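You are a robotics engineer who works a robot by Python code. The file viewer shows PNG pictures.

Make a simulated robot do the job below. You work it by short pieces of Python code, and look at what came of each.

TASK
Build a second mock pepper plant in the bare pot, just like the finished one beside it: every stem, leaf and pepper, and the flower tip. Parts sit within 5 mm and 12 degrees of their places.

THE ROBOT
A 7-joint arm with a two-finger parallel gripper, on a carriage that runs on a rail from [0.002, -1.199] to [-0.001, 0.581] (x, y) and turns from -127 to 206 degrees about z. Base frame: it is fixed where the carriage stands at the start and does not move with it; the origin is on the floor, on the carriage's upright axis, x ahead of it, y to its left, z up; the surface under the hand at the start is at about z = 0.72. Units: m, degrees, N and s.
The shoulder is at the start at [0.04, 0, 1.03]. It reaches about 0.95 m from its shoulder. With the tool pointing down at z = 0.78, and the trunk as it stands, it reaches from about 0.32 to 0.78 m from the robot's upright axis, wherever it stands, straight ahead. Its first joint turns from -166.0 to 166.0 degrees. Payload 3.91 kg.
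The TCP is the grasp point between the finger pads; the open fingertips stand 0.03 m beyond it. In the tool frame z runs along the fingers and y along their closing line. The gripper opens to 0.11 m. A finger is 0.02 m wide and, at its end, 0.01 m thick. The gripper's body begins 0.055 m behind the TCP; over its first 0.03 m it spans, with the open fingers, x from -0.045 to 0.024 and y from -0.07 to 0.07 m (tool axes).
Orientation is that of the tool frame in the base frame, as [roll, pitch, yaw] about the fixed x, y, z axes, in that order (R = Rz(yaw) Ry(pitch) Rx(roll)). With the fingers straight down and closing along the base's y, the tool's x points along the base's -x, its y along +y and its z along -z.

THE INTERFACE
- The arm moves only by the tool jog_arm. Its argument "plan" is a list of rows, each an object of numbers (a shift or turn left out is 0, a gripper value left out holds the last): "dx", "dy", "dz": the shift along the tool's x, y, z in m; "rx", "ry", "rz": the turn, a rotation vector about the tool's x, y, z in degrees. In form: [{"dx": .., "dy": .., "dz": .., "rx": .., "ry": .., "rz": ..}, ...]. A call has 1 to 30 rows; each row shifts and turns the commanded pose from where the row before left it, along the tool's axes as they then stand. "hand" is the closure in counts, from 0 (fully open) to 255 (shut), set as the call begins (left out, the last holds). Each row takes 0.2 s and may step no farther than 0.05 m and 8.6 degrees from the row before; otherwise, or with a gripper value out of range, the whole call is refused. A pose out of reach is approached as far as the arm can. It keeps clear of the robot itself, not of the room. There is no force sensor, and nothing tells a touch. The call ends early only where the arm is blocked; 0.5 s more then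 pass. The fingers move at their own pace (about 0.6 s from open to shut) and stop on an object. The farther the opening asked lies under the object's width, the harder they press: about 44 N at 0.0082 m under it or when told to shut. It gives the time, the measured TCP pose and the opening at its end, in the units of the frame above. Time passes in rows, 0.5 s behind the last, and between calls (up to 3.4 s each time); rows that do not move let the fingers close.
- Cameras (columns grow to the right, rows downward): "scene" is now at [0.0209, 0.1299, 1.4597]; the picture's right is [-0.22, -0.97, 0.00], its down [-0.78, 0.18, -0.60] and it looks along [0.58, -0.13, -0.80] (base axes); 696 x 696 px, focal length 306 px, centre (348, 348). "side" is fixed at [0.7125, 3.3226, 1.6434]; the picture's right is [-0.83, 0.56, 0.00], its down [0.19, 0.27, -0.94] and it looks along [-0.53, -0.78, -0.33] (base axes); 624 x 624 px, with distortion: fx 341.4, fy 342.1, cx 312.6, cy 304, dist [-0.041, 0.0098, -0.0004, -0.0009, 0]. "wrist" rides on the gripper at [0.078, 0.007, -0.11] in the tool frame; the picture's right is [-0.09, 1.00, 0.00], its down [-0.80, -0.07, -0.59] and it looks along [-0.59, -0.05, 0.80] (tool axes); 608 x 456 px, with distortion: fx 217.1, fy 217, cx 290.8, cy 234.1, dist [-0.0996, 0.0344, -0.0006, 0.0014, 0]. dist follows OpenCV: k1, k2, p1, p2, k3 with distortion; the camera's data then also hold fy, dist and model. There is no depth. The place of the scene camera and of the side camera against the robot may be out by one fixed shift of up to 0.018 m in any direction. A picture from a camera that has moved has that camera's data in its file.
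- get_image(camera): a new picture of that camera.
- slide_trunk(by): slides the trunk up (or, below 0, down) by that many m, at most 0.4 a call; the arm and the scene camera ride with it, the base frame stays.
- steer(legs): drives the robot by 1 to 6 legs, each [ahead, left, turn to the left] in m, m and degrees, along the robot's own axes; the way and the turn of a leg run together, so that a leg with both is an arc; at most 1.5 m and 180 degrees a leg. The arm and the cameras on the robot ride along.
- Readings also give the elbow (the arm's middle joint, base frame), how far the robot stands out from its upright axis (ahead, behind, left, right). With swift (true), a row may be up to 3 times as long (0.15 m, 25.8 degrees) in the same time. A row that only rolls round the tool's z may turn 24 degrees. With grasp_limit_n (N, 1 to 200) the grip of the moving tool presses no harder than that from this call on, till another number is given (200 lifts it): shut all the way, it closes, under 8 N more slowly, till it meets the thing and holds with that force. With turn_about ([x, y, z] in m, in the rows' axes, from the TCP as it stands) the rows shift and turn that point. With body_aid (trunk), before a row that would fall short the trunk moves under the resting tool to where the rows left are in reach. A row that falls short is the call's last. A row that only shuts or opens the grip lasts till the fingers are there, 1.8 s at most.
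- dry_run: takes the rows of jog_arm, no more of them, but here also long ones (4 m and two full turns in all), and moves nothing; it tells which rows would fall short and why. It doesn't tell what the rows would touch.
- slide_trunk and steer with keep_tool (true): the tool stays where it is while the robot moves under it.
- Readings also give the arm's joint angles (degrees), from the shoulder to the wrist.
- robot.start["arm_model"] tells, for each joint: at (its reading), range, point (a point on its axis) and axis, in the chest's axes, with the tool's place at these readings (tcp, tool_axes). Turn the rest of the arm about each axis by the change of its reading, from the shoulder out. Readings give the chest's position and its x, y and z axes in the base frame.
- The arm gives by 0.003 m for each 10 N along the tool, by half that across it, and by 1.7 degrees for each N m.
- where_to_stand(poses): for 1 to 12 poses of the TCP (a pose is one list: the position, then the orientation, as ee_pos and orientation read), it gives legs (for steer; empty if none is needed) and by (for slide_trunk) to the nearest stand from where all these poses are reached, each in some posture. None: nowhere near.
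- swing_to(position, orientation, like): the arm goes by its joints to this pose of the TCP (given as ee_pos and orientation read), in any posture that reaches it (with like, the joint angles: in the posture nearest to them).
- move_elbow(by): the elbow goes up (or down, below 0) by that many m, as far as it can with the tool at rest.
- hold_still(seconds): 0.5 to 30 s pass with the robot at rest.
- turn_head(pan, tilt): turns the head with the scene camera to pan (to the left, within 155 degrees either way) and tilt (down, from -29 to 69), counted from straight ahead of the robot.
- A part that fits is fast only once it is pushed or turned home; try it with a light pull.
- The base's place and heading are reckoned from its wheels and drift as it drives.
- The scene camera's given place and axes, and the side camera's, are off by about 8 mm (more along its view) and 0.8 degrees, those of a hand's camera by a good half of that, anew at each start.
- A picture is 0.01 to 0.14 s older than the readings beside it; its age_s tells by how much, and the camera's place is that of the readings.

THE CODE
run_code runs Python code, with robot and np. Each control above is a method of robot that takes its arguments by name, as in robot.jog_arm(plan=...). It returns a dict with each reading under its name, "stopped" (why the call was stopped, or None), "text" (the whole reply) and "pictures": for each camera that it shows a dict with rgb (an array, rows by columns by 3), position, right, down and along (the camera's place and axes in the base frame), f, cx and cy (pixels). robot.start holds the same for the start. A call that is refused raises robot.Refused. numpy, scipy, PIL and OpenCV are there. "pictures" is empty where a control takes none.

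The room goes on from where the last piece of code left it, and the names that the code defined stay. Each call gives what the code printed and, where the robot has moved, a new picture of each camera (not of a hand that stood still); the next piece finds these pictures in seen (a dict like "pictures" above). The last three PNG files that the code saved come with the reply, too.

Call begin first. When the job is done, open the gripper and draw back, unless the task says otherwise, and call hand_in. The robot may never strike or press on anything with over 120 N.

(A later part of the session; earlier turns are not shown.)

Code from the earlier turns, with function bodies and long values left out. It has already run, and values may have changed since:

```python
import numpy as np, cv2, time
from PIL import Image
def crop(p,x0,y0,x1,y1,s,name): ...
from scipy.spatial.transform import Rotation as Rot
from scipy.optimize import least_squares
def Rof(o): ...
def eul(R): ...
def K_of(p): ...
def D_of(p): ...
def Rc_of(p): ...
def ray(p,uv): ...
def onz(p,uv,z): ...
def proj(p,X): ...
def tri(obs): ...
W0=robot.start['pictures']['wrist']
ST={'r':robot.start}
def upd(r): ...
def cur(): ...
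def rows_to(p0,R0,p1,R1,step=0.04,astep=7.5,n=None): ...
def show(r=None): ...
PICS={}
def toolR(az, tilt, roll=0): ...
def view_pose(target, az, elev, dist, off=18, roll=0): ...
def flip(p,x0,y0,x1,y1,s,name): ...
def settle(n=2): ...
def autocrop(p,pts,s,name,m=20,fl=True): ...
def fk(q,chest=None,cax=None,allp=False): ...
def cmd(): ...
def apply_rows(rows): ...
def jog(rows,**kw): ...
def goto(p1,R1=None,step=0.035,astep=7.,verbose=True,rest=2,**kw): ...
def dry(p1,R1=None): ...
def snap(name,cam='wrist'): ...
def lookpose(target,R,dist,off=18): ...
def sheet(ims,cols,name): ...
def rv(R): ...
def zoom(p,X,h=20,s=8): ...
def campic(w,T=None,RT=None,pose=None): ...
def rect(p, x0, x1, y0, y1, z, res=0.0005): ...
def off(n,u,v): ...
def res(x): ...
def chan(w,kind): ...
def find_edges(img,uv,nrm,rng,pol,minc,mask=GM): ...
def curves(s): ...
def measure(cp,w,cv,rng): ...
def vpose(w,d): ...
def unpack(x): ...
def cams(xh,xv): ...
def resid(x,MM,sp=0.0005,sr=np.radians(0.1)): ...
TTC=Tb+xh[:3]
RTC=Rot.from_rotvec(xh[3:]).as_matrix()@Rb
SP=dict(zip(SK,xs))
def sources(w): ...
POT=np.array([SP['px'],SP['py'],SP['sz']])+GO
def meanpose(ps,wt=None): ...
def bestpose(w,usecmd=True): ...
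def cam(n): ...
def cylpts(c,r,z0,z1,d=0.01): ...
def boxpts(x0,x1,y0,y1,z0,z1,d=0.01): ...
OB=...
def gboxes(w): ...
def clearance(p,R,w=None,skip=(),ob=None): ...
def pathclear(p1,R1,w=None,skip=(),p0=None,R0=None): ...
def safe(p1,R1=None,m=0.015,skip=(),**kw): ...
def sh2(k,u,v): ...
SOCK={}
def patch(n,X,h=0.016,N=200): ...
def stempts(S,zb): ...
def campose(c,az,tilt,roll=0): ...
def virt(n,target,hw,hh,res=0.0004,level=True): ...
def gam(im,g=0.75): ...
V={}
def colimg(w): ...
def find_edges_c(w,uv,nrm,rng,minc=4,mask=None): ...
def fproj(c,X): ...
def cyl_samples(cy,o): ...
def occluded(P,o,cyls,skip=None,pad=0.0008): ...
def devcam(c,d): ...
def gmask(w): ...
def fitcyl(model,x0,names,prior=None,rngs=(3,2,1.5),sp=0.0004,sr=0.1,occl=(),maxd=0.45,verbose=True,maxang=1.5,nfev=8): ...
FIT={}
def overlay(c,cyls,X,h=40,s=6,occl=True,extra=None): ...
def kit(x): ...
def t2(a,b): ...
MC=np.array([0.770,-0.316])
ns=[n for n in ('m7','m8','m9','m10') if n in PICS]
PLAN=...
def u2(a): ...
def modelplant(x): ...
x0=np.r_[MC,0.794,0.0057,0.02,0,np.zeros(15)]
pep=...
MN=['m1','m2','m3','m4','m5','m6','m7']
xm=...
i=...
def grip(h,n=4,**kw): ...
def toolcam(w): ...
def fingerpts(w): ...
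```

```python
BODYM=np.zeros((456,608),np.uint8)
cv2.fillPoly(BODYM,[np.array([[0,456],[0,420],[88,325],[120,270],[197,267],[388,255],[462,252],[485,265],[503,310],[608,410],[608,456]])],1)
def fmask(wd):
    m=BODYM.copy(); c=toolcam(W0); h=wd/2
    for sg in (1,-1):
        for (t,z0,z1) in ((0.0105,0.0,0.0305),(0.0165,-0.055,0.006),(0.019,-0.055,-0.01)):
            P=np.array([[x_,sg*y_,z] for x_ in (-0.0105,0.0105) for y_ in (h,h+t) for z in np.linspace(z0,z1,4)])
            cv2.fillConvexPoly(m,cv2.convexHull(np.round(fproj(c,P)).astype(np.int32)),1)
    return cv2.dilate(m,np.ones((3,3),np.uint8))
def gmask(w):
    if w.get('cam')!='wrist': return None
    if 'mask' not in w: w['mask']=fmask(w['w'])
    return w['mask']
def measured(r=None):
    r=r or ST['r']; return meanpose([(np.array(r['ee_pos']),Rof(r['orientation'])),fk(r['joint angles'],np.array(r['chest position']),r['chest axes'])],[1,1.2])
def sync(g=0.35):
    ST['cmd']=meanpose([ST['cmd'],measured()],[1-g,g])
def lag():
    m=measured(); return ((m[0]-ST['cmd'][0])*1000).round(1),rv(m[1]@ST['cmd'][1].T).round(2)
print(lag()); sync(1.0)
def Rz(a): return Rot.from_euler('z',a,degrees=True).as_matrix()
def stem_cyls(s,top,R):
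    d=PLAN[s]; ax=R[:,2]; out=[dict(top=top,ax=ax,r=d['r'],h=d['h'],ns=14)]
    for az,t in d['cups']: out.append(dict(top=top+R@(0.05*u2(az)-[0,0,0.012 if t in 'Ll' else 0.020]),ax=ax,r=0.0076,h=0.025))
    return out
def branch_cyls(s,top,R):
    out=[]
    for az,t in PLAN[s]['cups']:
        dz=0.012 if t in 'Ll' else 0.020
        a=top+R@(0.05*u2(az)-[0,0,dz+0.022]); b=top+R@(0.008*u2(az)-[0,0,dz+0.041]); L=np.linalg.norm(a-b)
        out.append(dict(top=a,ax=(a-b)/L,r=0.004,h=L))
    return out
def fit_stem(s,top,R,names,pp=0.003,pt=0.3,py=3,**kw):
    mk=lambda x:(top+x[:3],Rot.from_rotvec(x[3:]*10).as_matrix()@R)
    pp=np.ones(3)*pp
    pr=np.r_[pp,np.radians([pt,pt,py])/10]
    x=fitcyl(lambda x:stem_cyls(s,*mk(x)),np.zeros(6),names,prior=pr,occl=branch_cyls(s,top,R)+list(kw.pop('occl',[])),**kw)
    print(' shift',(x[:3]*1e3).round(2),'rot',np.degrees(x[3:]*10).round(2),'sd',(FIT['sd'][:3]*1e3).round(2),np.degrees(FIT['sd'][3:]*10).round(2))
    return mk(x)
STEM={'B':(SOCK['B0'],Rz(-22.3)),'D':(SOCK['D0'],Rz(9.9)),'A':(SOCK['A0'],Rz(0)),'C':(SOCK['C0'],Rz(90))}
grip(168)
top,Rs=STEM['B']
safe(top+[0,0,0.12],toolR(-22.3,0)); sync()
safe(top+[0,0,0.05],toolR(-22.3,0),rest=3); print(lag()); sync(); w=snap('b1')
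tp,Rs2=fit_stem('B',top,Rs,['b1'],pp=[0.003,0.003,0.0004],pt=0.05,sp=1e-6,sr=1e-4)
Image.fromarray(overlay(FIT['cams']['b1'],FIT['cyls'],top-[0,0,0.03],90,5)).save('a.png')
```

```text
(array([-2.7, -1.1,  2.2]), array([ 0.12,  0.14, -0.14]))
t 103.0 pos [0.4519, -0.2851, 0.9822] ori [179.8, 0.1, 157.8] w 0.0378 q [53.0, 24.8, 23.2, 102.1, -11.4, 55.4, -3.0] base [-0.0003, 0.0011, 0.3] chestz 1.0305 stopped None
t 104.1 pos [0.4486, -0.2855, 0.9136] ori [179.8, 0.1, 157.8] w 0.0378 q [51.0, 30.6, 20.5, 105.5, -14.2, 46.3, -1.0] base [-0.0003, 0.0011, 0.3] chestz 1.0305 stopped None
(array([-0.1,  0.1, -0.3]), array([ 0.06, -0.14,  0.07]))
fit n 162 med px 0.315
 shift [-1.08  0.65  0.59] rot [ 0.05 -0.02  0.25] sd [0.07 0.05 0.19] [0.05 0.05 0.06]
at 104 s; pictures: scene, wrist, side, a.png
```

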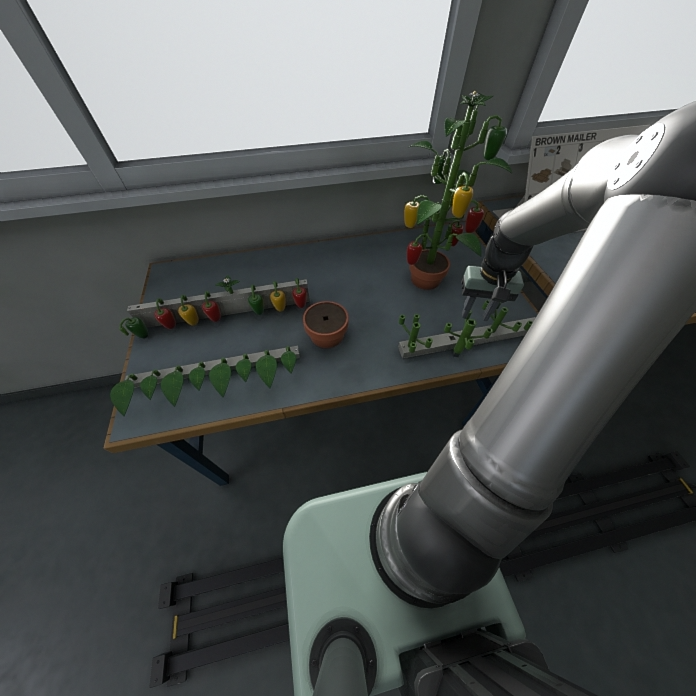

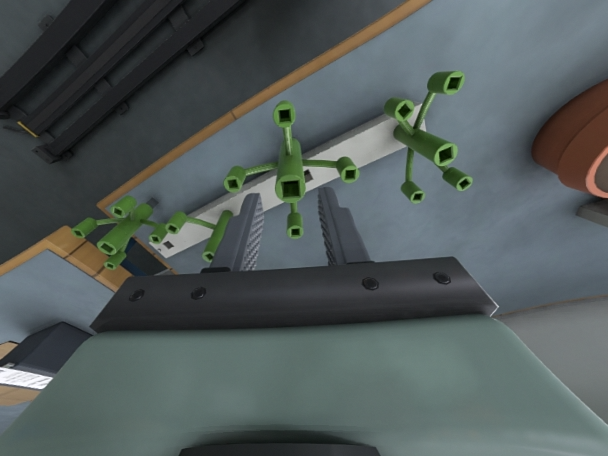

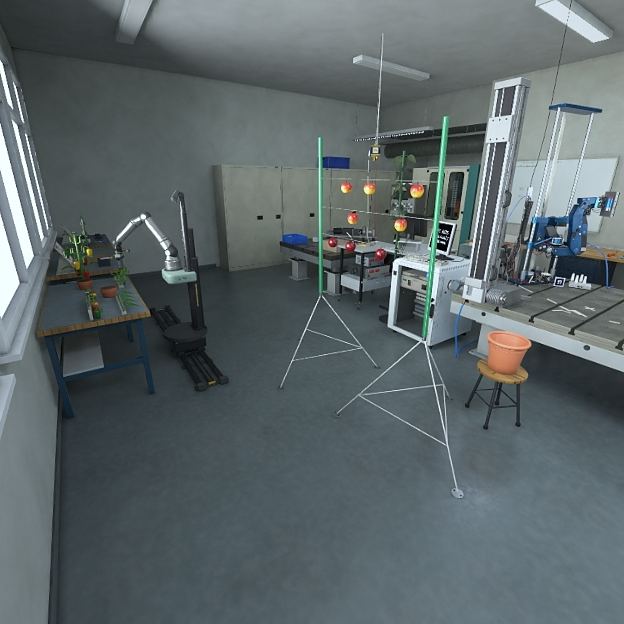

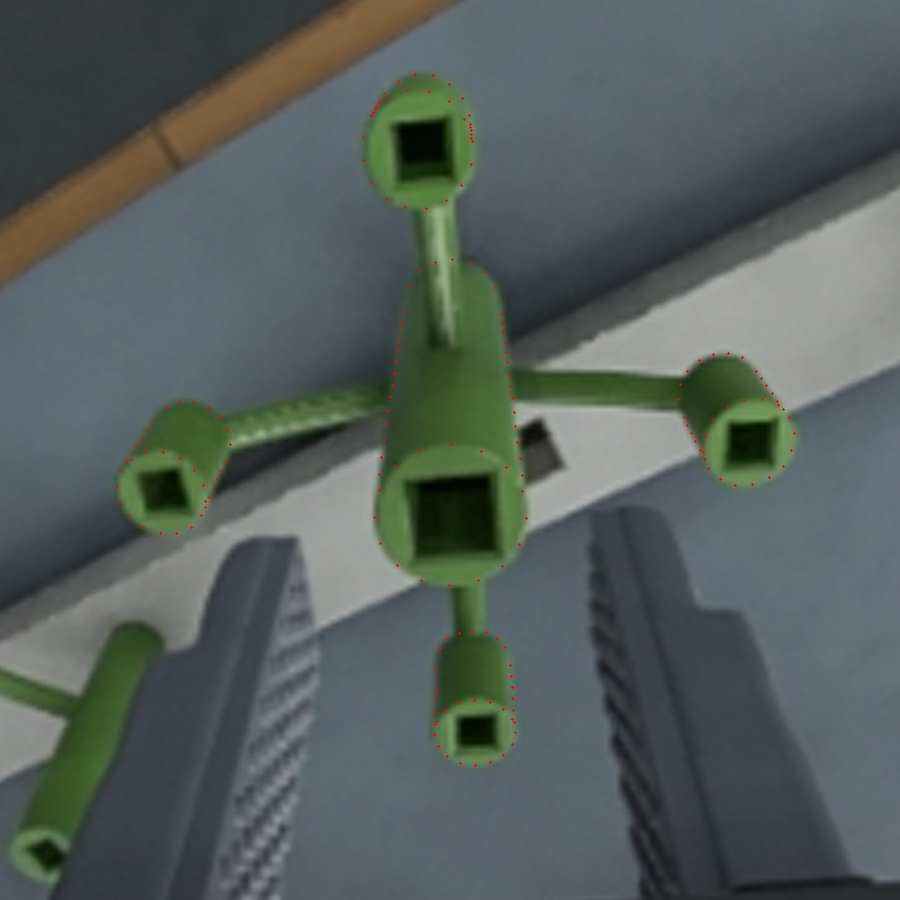

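```python
def look(name):
    w=snap(name); w['pose']=bestpose(w); ST['cmd']=(w['pose'][0].copy(),w['pose'][1].copy()); return w
def intool(w,top,R):
    p,Rt=w['pose'] if 'pose' in w else bestpose(w); return Rt.T@(top-p),Rt.T@R
FIX=dict(sp=1e-6,sr=1e-4)
ST['cmd']=bestpose(PICS['b1'])
goto(tp+[0,0,0.002],toolR(-22.1,0),step=0.008,rest=3); print(lag())
w=look('b2')
tp,Rs2=fit_stem('B',tp,Rs2,['b2'],pp=[0.002,0.002,0.001],pt=0.1,**FIX)
a,b=intool(w,tp,Rs2); print(a*1e3,eul(b))
Image.fromarray(overlay(FIT['cams']['b2'],FIT['cyls'],top-[0,0,0.03],110,4)).save('a.png')
```

```text
t 106.0 pos [0.4511, -0.2849, 0.8633] ori [179.8, 0.1, 157.8] w 0.0378 q [49.2, 35.2, 18.3, 107.0, -16.2, 40.3, 0.6] base [-0.0003, 0.0011, 0.3] chestz 1.0305 stopped None
(array([ 1.7,  0.4, -2.2]), array([ 0.07, -0.1 , -0.09]))
fit n 133 med px 0.271
 shift [ 0.85 -0.21 -0.97] rot [ 0.15 -0.06 -0.16] sd [0.06 0.06 0.14] [0.06 0.08 0.05]
[ 0.7045 -0.6809  0.5863] [-179.876    -0.0826  179.9877]
at 106 s; pictures: scene, wrist, side, a.png
```

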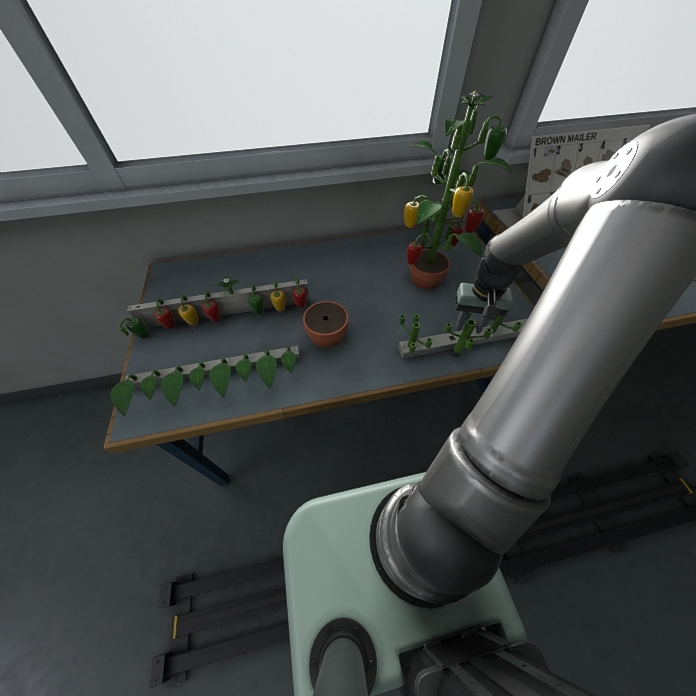

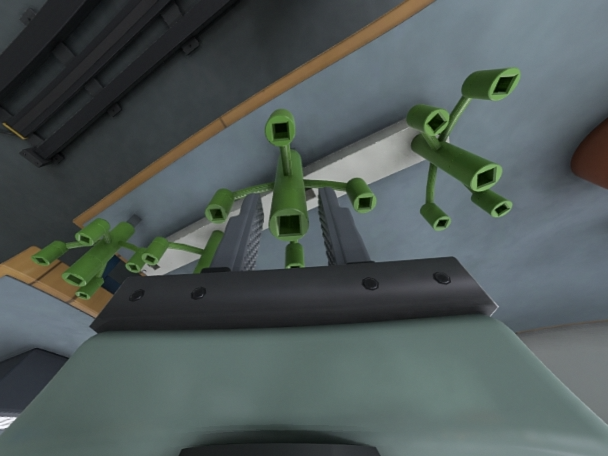

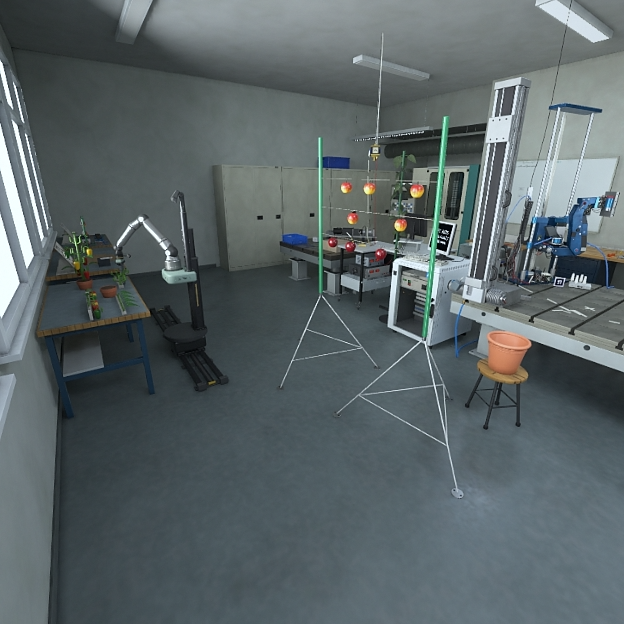

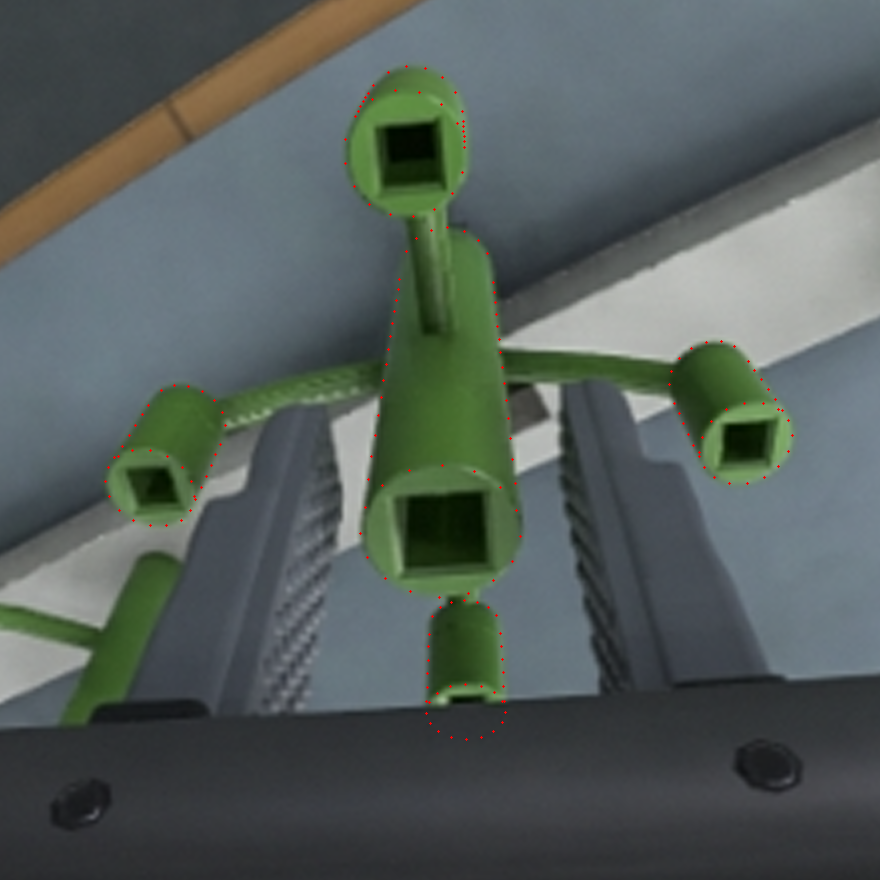

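```python
def tool_pic(name):
    w=snap(name); t=dict(w); t['pose']=(np.zeros(3),np.eye(3)); return t
def fit_in_tool(s,a,b,name,pp=0.002,pt=0.15,py=2,**kw):
    t=tool_pic(name); mk=lambda x:(a+x[:3],Rot.from_rotvec(x[3:]*10).as_matrix()@b)
    x=fitcyl(lambda x:stem_cyls(s,*mk(x)),np.zeros(6),[t],prior=np.r_[np.ones(3)*pp,np.radians([pt,pt,py])/10],occl=branch_cyls(s,a,b),verbose=False,**FIX,**kw)
    return mk(x)
for d in ([0.7,-0.7,0],[0,0,0],[0,0,-1],[1,0,0],[-1,0,0]):
    jog([dict(dx=d[0]*1e-3,dy=d[1]*1e-3,dz=d[2]*1e-3),{},{},{}])
    a,b=fit_in_tool('B',a-np.array(d)*1e-3,b,'tmp'); print(d,(a*1e3).round(2),rv(b@np.diag([-1,1,-1.])).round(2),lag(),ST['r']['joint angles'])
```

```text
[0.7, -0.7, 0] [0.79 0.19 0.86] [-0.26  0.06  0.01] (array([ 0.4, -0.6,  1.1]), array([-0.01, -0.03,  0.02])) [49.3, 35.2, 18.3, 106.9, -16.2, 40.3, 0.5]
[0, 0, 0] [0.82 0.16 0.87] [-0.29  0.01  0.  ] (array([ 0.4, -0.6,  1.1]), array([-0.01, -0.03,  0.02])) [49.3, 35.2, 18.3, 106.9, -16.2, 40.3, 0.5]
[0, 0, -1] [0.91 0.19 1.85] [-0.25 -0.04  0.02] (array([ 0.6, -0.4,  0.4]), array([ 0.  , -0.02,  0.04])) [49.3, 35.1, 18.3, 106.9, -16.1, 40.4, 0.4]
[1, 0, 0] [-0.11  0.38  1.96] [-0.27 -0.08 -0.02] (array([-0.1, -1.5,  0.9]), array([ 0.  , -0.02,  0.  ])) [49.4, 35.0, 18.3, 107.1, -16.1, 40.3, 0.4]
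[-1, 0, 0] [0.98 0.24 1.87] [-0.24 -0.1   0.03] (array([ 0.5, -0.5,  0.3]), array([ 0.  , -0.02,  0.04])) [49.3, 35.1, 18.3, 106.9, -16.1, 40.4, 0.4]
at 111 s; pictures: scene, wrist, side
```

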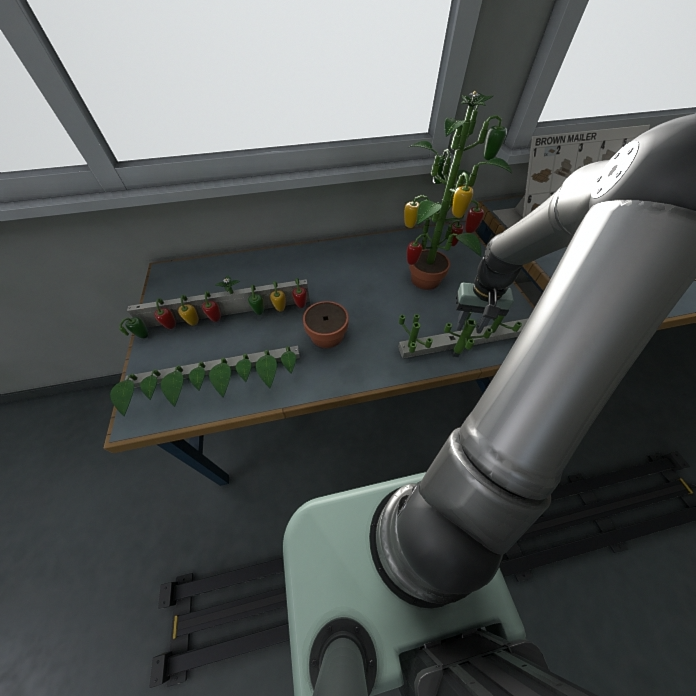

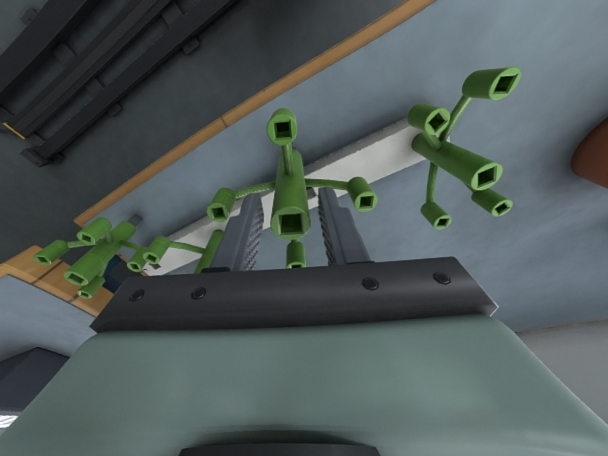

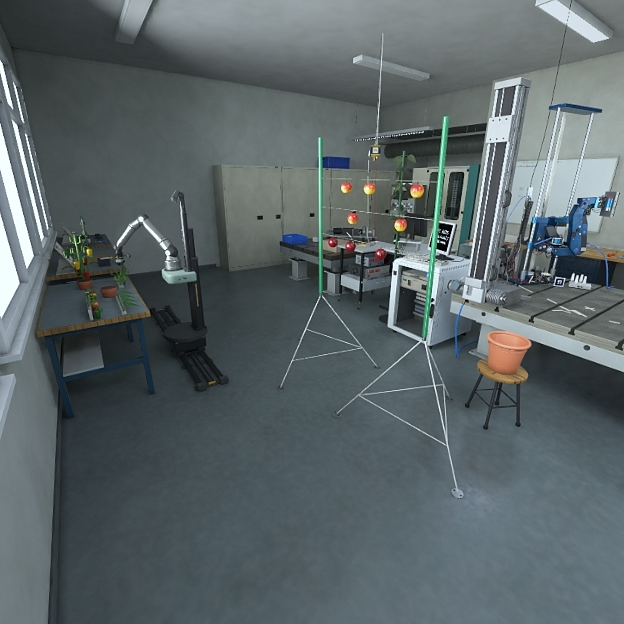

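```python
jog([dict(dx=0.0008,dy=0.0002),{},{}]); a=a-[0.0008,0.0002,0]
print(grip(255,8,grasp_limit_n=25))
a,b=fit_in_tool('B',a,b,'tmp'); print((a*1e3).round(2),rv(b@np.diag([-1,1,-1.])).round(2),lag())
p,R=cmd(); goto(p+[0,0,0.02],step=0.004)
a,b=fit_in_tool('B',a,b,'tmp',pt=0.5); print((a*1e3).round(2),rv(b@np.diag([-1,1,-1.])).round(2),lag())
goto(p+[0,0,0.17],step=0.02)
a,b=fit_in_tool('B',a,b,'tmp',pt=0.5); print((a*1e3).round(2),rv(b@np.diag([-1,1,-1.])).round(2),lag())
Image.fromarray(overlay(FIT['cams']['tmp'],FIT['cyls'],[0,0,0.04],100,4)).save('a.png')
```

```text
0.0233
[-0.   -0.17  1.84] [-0.27 -0.1  -0.04] (array([ 0.6, -0.4,  0.4]), array([ 0.  , -0.02,  0.  ]))
t 115.1 pos [0.4503, -0.2857, 0.8846] ori [179.8, 0.1, 157.8] w 0.0233 q [49.7, 33.0, 19.0, 106.7, -15.0, 42.7, -0.3] base [-0.0003, 0.0011, 0.3] chestz 1.0305 stopped None
[ 0.02 -0.13  1.8 ] [-0.29 -0.16 -0.07] (array([1.2, 0.3, 0.2]), array([ 0.06, -0.01,  0.05]))
t 117.2 pos [0.4478, -0.2855, 1.0355] ori [179.8, 0.0, 157.8] w 0.0232 q [53.2, 20.8, 22.9, 98.7, -8.9, 62.3, -5.4] base [-0.0003, 0.0011, 0.3] chestz 1.0301 stopped None
[0.15 0.14 1.34] [ 0.   -0.14  0.14] (array([-1.1,  0.7, -0.2]), array([0.07, 0.06, 0.09]))
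at 117 s; pictures: scene, wrist, side, a.png
```

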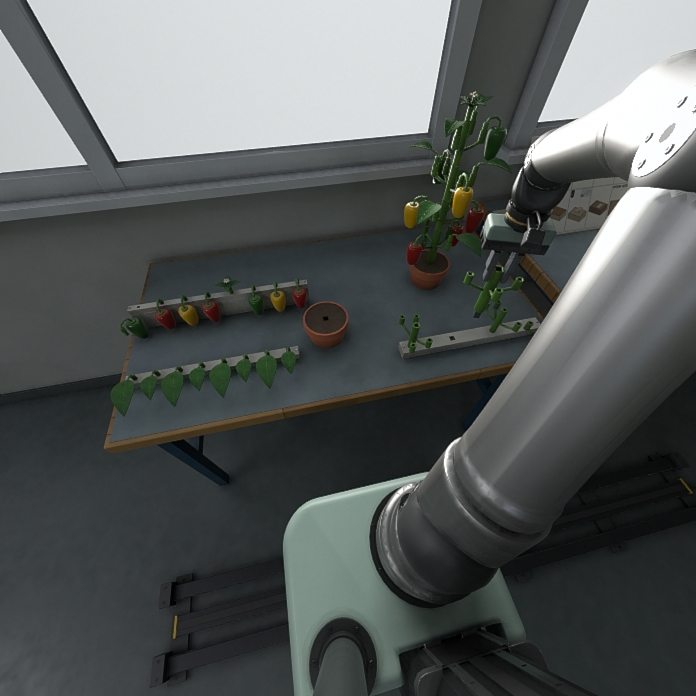

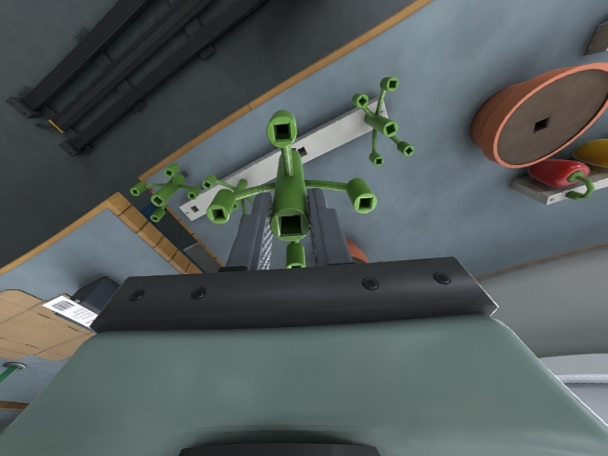

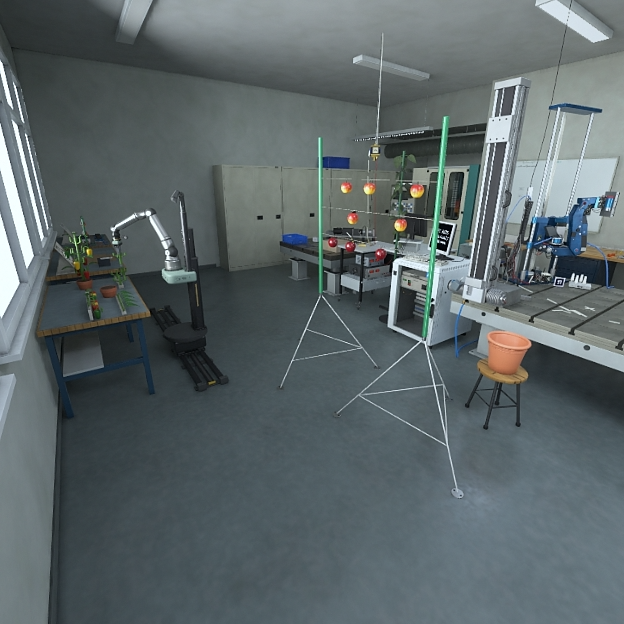

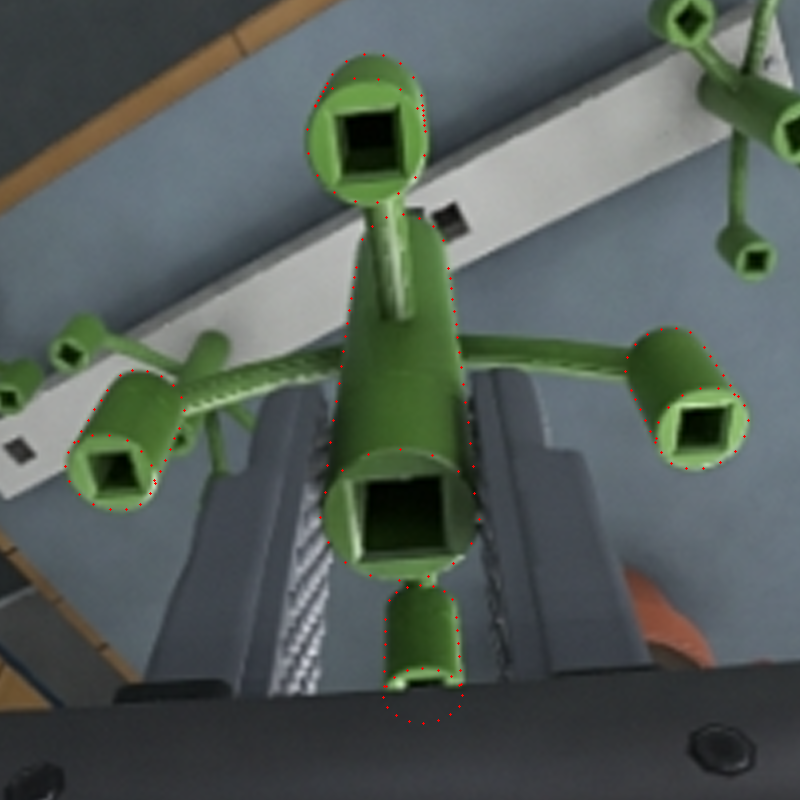

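```python
HELD=(a,b)
def pegpts(bot,R,hw=0.006,L=0.024):
    P=[]
    for sx,sy in ((1,1),(1,-1),(-1,1),(-1,-1)): P+=[bot+R@[sx*hw,sy*hw,-z] for z in np.linspace(0,L,7)]
    return np.array(P)
ims=[]
for n,s in (('t8','B'),('t9','B'),('t10','D'),('t11','D')):
    top,R=STEM[s]; bot=top-[0,0,PLAN[s]['h']]
    c=cam(n); c['rgb']=gam(c['rgb'],0.6)
    ims.append(overlay(c,[],bot-[0,0,0.01],18,10,extra=pegpts(bot,R))[::-1,::-1])
sheet(ims,4,'a.png')
del OB['stemB']
safe([0.50,-0.05,1.035],toolR(-10,0))
safe(POT+[0,0,0.144+0.0015+0.03],toolR(0.2,0),rest=3); print(lag())
def fit_pot(w,P0,rngs=(4,2,1.5),occl=()):
    c=cam(w); x=np.array([P0[0],P0[1],P0[2]+0.004]); z0=x[2]; a_=np.linspace(0,2*np.pi,120,endpoint=False); N=np.stack([np.cos(a_),np.sin(a_),0*a_],1)
    for rng in rngs:
        P=x+SP['pr']*N; uv=fproj(c,P); t=fproj(c,P+1e-4*np.cross([0,0,1],N))-uv; t/=np.linalg.norm(t,axis=1)[:,None]; n=np.stack([-t[:,1],t[:,0]],1); n*=np.sign(((fproj(c,P+1e-4*N)-uv)*n).sum(1))[:,None]
        E,ok=find_edges(chan(w,'R'),uv,n,rng,1,10,gmask(w))
        if len(occl): ok&=~occluded(P,c['position'],occl,pad=0.002)
        f=least_squares(lambda x:np.r_[((fproj(c,x+SP['pr']*N[ok])-E[ok])*n[ok]).sum(1)/0.3,(x[2]-z0)/0.001],x,loss='soft_l1',x_scale=0.001); x=f.x
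    print(' pot n',ok.sum(),'med',round(np.median(np.abs(f.fun))*0.3,2),'shift',((x-[0,0,0.004]-P0)*1e3).round(2))
    return x-[0,0,0.004]
w=look('b3'); p,R=w['pose']
hc=stem_cyls('B',p+R@a,R@b)+branch_cyls('B',p+R@a,R@b)
Pn=fit_pot(w,POT,occl=hc)
tip=p+R@(a+b@[0,0,-0.144]); print('tip-socket',(tip-Pn)*1e3,'stem rot',rv(R@b))
Image.fromarray(overlay(cam(w),[],Pn,60,6,extra=np.r_[pegpts(Pn,np.eye(3),0.0072,0)])).save('b.png')
```

```text
t 119.1 pos [0.5013, -0.0496, 1.0346] ori [-179.8, 0.1, 170.2] w 0.0232 q [33.4, 17.1, 32.8, 105.6, -10.8, 60.3, 13.5] base [-0.0003, 0.0011, 0.3] chestz 1.0297 stopped None
t 120.8 pos [0.602, 0.0605, 0.968] ori [179.9, -0.2, -179.8] w 0.0232 q [16.6, 36.9, 33.3, 88.6, -22.0, 61.2, 21.9] base [-0.0003, 0.0011, 0.3] chestz 1.0298 stopped None
(array([-1.2, -0.1, -2.2]), array([0.09, 0.12, 0.03]))
 pot n 88 med 0.07 shift [-0.4   0.73 -0.12]
tip-socket [-1.3072 -0.3856 28.3903] stem rot [ 0.1009 -0.0304  0.0505]
at 121 s; pictures: scene, wrist, side, a.png, b.png
```

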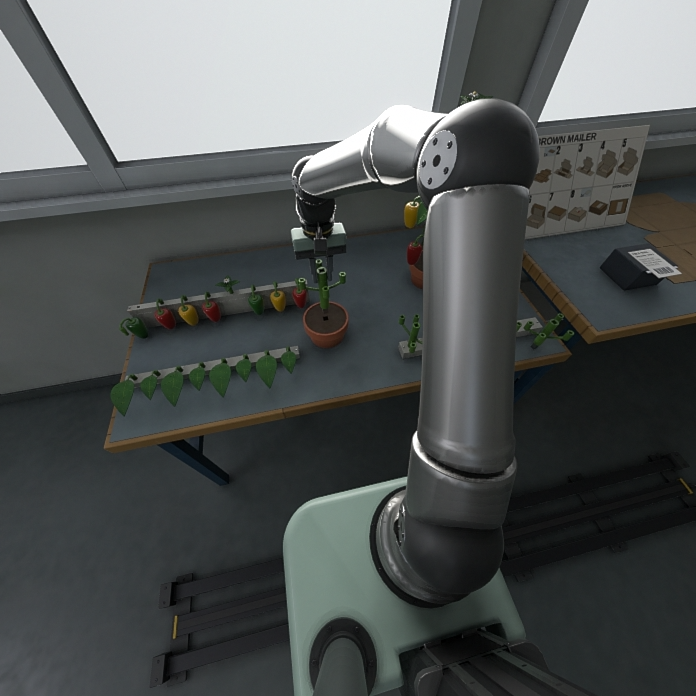

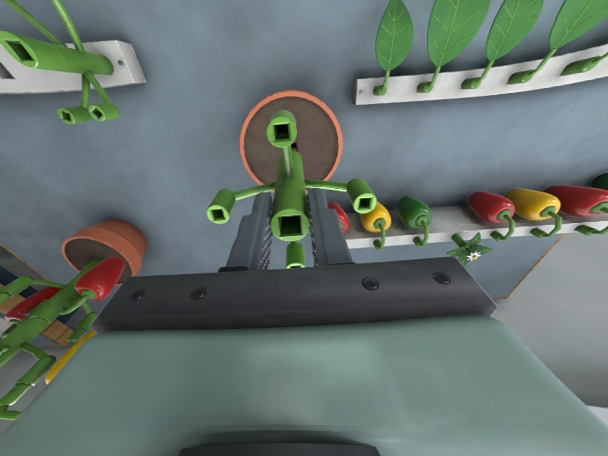

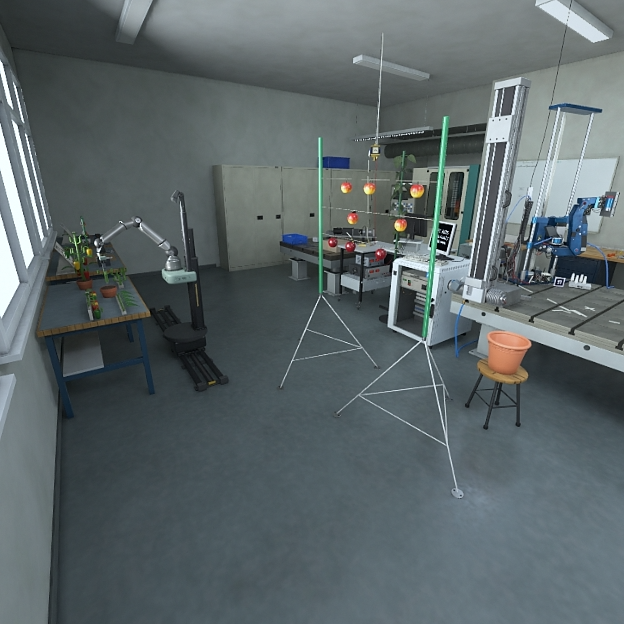

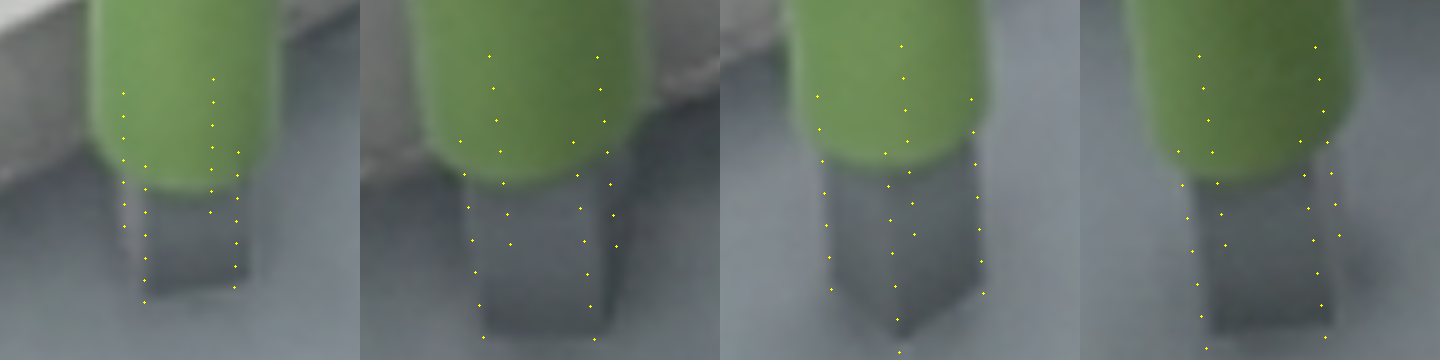

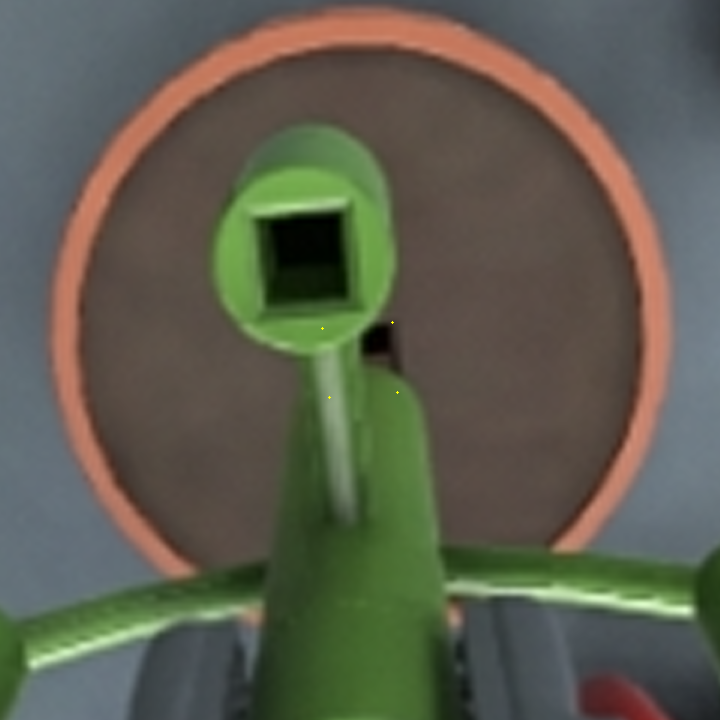

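```python
def stem_vs_pot(name,s='B'):
    global HELD,Pn
    w=look(name); p,R=w['pose']; t=dict(w); t['pose']=(np.zeros(3),np.eye(3)); a,b=HELD
    mk=lambda x:(a+x[:3],Rot.from_rotvec(x[3:]*10).as_matrix()@b)
    x=fitcyl(lambda x:stem_cyls(s,*mk(x)),np.zeros(6),[t],prior=np.r_[np.ones(3)*0.002,np.radians([0.3,0.3,1])/10],occl=branch_cyls(s,a,b),verbose=False,**FIX)
    a,b=mk(x); HELD=(a,b)
    Pn=fit_pot(w,POT,occl=stem_cyls(s,p+R@a,R@b)+branch_cyls(s,p+R@a,R@b))
    tip=p+R@(a+b@[0,0,-0.144]); print(' held',(a*1e3).round(2),rv(b@np.diag([-1,1,-1.])).round(2),'tip-socket',((tip-Pn)*1e3).round(2),'stem rot',rv(R@b).round(2))
    return tip-Pn
e=tip-Pn
goto(cmd()[0]-e+[0,0,0.004],step=0.006,verbose=False); e=stem_vs_pot('b4')
goto(cmd()[0]-e+[0,0,0.003],step=0.006,verbose=False); e=stem_vs_pot('b5')
```

```text
pot n 83 med 0.09 shift [-0.49  0.54 -0.27]
 held [-0.44  0.21  1.82] [0.05 0.29 0.22] tip-socket [1.31 0.69 2.66] stem rot [-0.02  0.5   0.05]
 pot n 83 med 0.06 shift [-0.52  0.63 -0.39]
 held [-0.47  0.22  1.83] [0.07 0.37 0.22] tip-socket [-0.1  -0.03  3.44] stem rot [0.02 0.5  0.05]
at 123 s; pictures: scene, wrist, side
```

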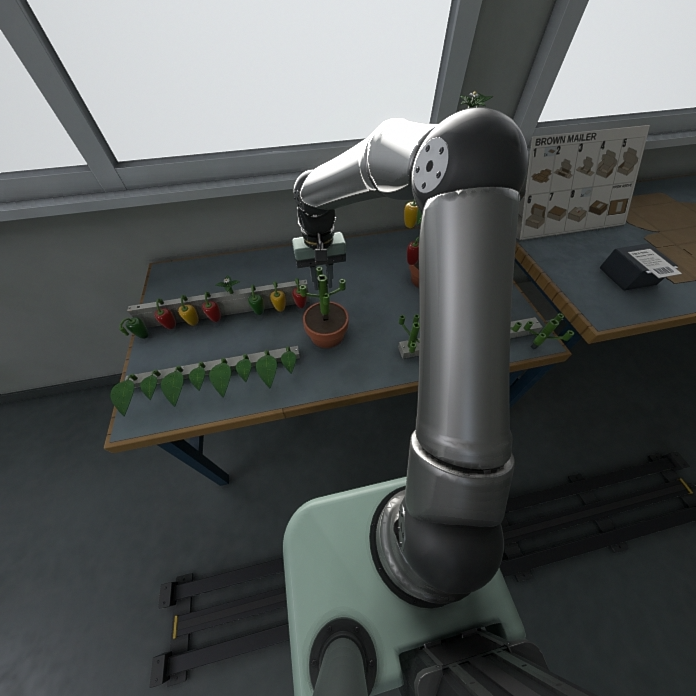

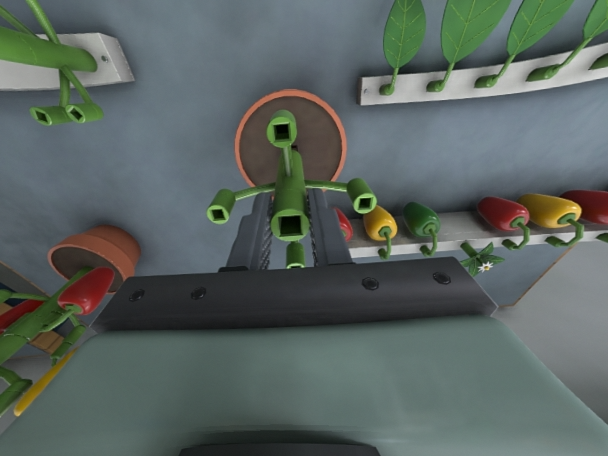

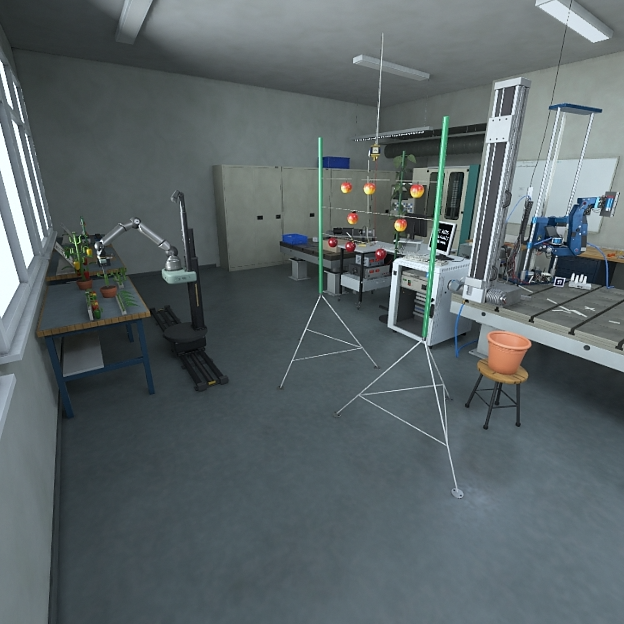

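```python
jog([dict(dx=0.0002),{}])
z=e[2]
for k in range(7):
    jog([dict(dz=0.0015),dict(dz=0.0015),{},{}]); z-=0.003
    e=stem_vs_pot('b6'); print('cmd z',round(z*1e3,1),'lag',round((e[2]-z)*1e3,1))
    if e[2]-z>0.002: break
```

```text
pot n 82 med 0.07 shift [-0.4   0.29  0.16]
 held [-0.5   0.23  1.82] [0.08 0.42 0.19] tip-socket [-0.62  0.17  0.08] stem rot [-0.    0.56  0.03]
cmd z 0.4 lag -0.4
 pot n 81 med 0.05 shift [-0.28  0.23 -0.06]
 held [-0.47  0.24  1.79] [0.08 0.43 0.19] tip-socket [-0.84  0.37 -2.29] stem rot [ 0.02  0.51 -0.  ]
cmd z -2.6 lag 0.3
 pot n 80 med 0.05 shift [0.04 0.34 0.5 ]
 held [-0.49  0.24  1.85] [0.06 0.44 0.19] tip-socket [-0.37  0.25 -6.3 ] stem rot [0.01 0.5  0.01]
cmd z -5.6 lag -0.7
 pot n 80 med 0.06 shift [-0.47  0.69 -0.07]
 held [-0.46  0.25  1.8 ] [0.1  0.41 0.2 ] tip-socket [-0.31  0.18 -8.61] stem rot [-0.02  0.52  0.01]
cmd z -8.6 lag -0.0
 pot n 79 med 0.06 shift [-0.24  0.48 -0.26]
 held [-0.44  0.24  1.8 ] [0.08 0.36 0.19] tip-socket [ -0.08   0.13 -11.63] stem rot [ 0.01  0.46 -0.01]
cmd z -11.6 lag -0.1
 pot n 78 med 0.07 shift [ 0.1   0.2  -0.12]
 held [-0.44  0.26  1.83] [0.1  0.33 0.2 ] tip-socket [  0.06   0.08 -14.31] stem rot [-0.01  0.41 -0.02]
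cmd z -14.6 lag 0.3
 pot n 79 med 0.06 shift [ 0.05  0.55 -0.3 ]
 held [-0.44  0.25  1.83] [0.09 0.35 0.2 ] tip-socket [  0.08  -0.01 -16.96] stem rot [ 0.01  0.45 -0.02]
cmd z -17.6 lag 0.6
at 130 s; pictures: scene, wrist, side
```

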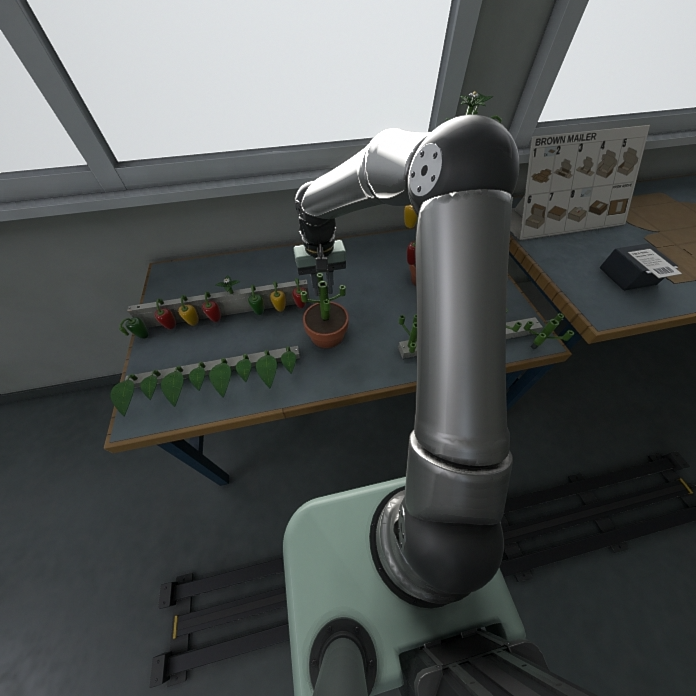

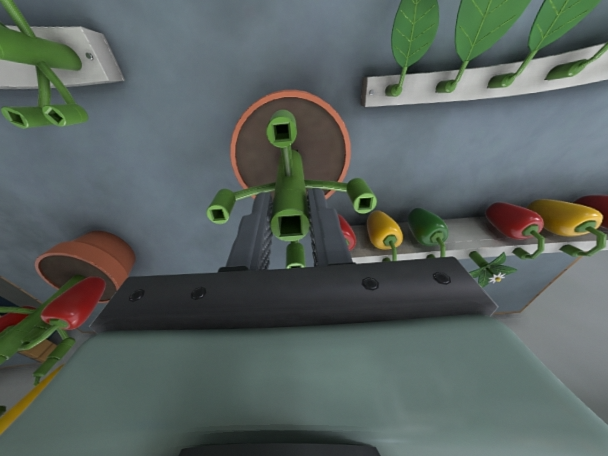

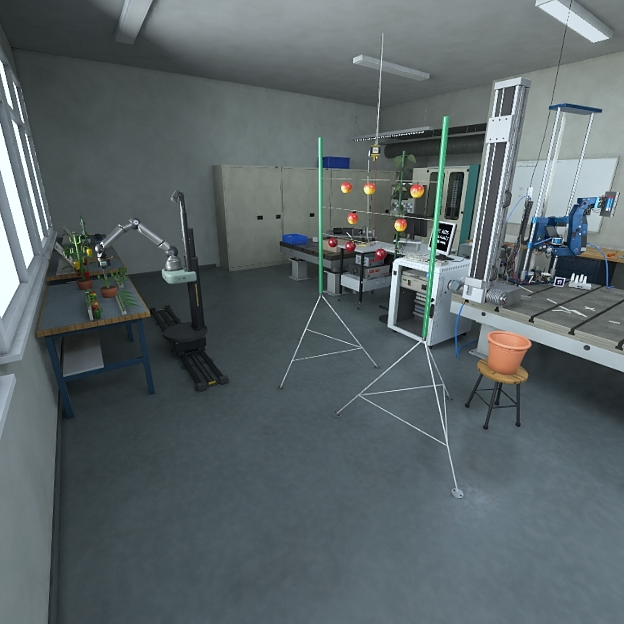

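```python
for k in range(8):
    jog([dict(dz=0.0015),{},{}]); z-=0.0015
    e=stem_vs_pot('b6'); print('cmd z',round(z*1e3,1),'lag',round((e[2]-z)*1e3,1))
    if e[2]-z>0.0045: break
```

```text
pot n 78 med 0.05 shift [-0.4   0.66 -0.22]
 held [-0.42  0.27  1.83] [0.09 0.32 0.2 ] tip-socket [  0.1    0.01 -18.4 ] stem rot [0.   0.47 0.01]
cmd z -19.1 lag 0.7
 pot n 78 med 0.09 shift [-0.22  0.65 -0.31]
 held [-0.41  0.28  1.84] [0.13 0.34 0.21] tip-socket [  0.04  -0.09 -19.76] stem rot [-0.03  0.49 -0.  ]
cmd z -20.6 lag 0.8
 pot n 79 med 0.07 shift [-0.03  0.54 -0.07]
 held [-0.42  0.28  1.86] [0.12 0.32 0.21] tip-socket [  0.1  -0.  -21.8] stem rot [-0.01  0.45 -0.01]
cmd z -22.1 lag 0.3
 pot n 78 med 0.08 shift [0.39 0.04 0.1 ]
 held [-0.38  0.29  1.82] [0.12 0.28 0.21] tip-socket [ -0.11   0.14 -23.18] stem rot [-0.03  0.25 -0.02]
cmd z -23.6 lag 0.4
 pot n 77 med 0.08 shift [-0.01  0.32 -0.45]
 held [-0.41  0.25  1.85] [0.08 0.29 0.19] tip-socket [ -0.08   0.23 -24.09] stem rot [ 0.01  0.3  -0.02]
cmd z -25.1 lag 1.0
 pot n 77 med 0.09 shift [ 0.06  0.13 -0.78]
 held [-0.38  0.27  1.8 ] [0.11 0.33 0.2 ] tip-socket [ -0.2    0.15 -24.07] stem rot [-0.04  0.32 -0.06]
cmd z -26.6 lag 2.5
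 pot n 77 med 0.08 shift [ 0.06  0.03 -0.98]
 held [-0.42  0.27  1.83] [0.11 0.34 0.21] tip-socket [ -0.19   0.14 -24.04] stem rot [-0.07  0.33 -0.08]
cmd z -28.1 lag 4.0
 pot n 77 med 0.09 shift [-0.19 -0.11 -1.11]
 held [-0.38  0.29  1.85] [0.13 0.28 0.22] tip-socket [ -0.09   0.11 -24.08] stem rot [-0.08  0.29 -0.07]
cmd z -29.6 lag 5.5
at 136 s; pictures: scene, wrist, side
```

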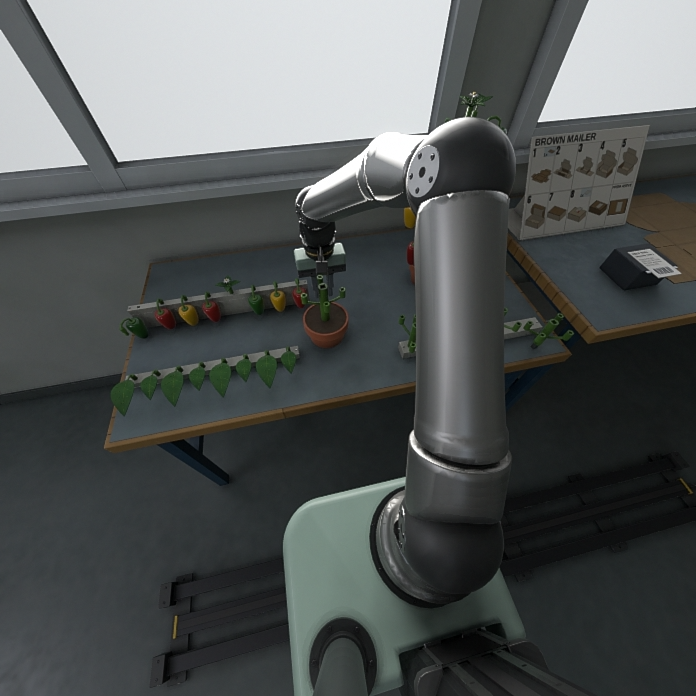

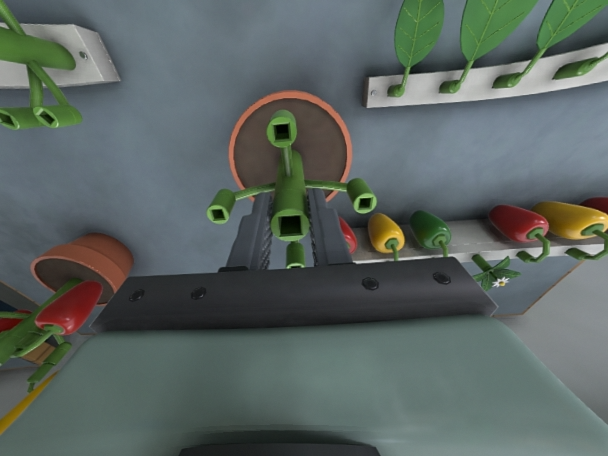

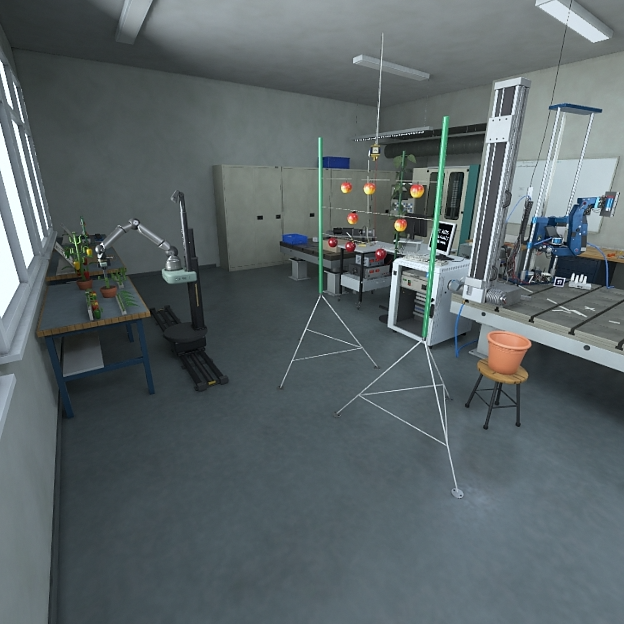

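```python
for dz in (0.005,0.001,0.001):
    jog([dict(dz=-dz/2),dict(dz=-dz/2),{},{}]); z+=dz
    e=stem_vs_pot('b6'); print('cmd z',round(z*1e3,1),'lag',round((e[2]-z)*1e3,1))
```

```text
pot n 77 med 0.09 shift [-0.14  0.38 -0.46]
 held [-0.38  0.27  1.78] [0.1  0.32 0.19] tip-socket [ -0.18   0.2  -24.  ] stem rot [ 0.04  0.37 -0.04]
cmd z -24.6 lag 0.6
 pot n 78 med 0.08 shift [-0.26  0.14 -0.36]
 held [-0.42  0.26  1.84] [0.08 0.31 0.19] tip-socket [ -0.13   0.2  -23.32] stem rot [ 0.03  0.38 -0.02]
cmd z -23.6 lag 0.2
 pot n 78 med 0.07 shift [-0.01 -0.17 -0.15]
 held [-0.4   0.25  1.82] [0.07 0.3  0.2 ] tip-socket [ -0.06   0.23 -22.47] stem rot [ 0.07  0.38 -0.05]
cmd z -22.6 lag 0.1
at 139 s; pictures: scene, wrist, side
```

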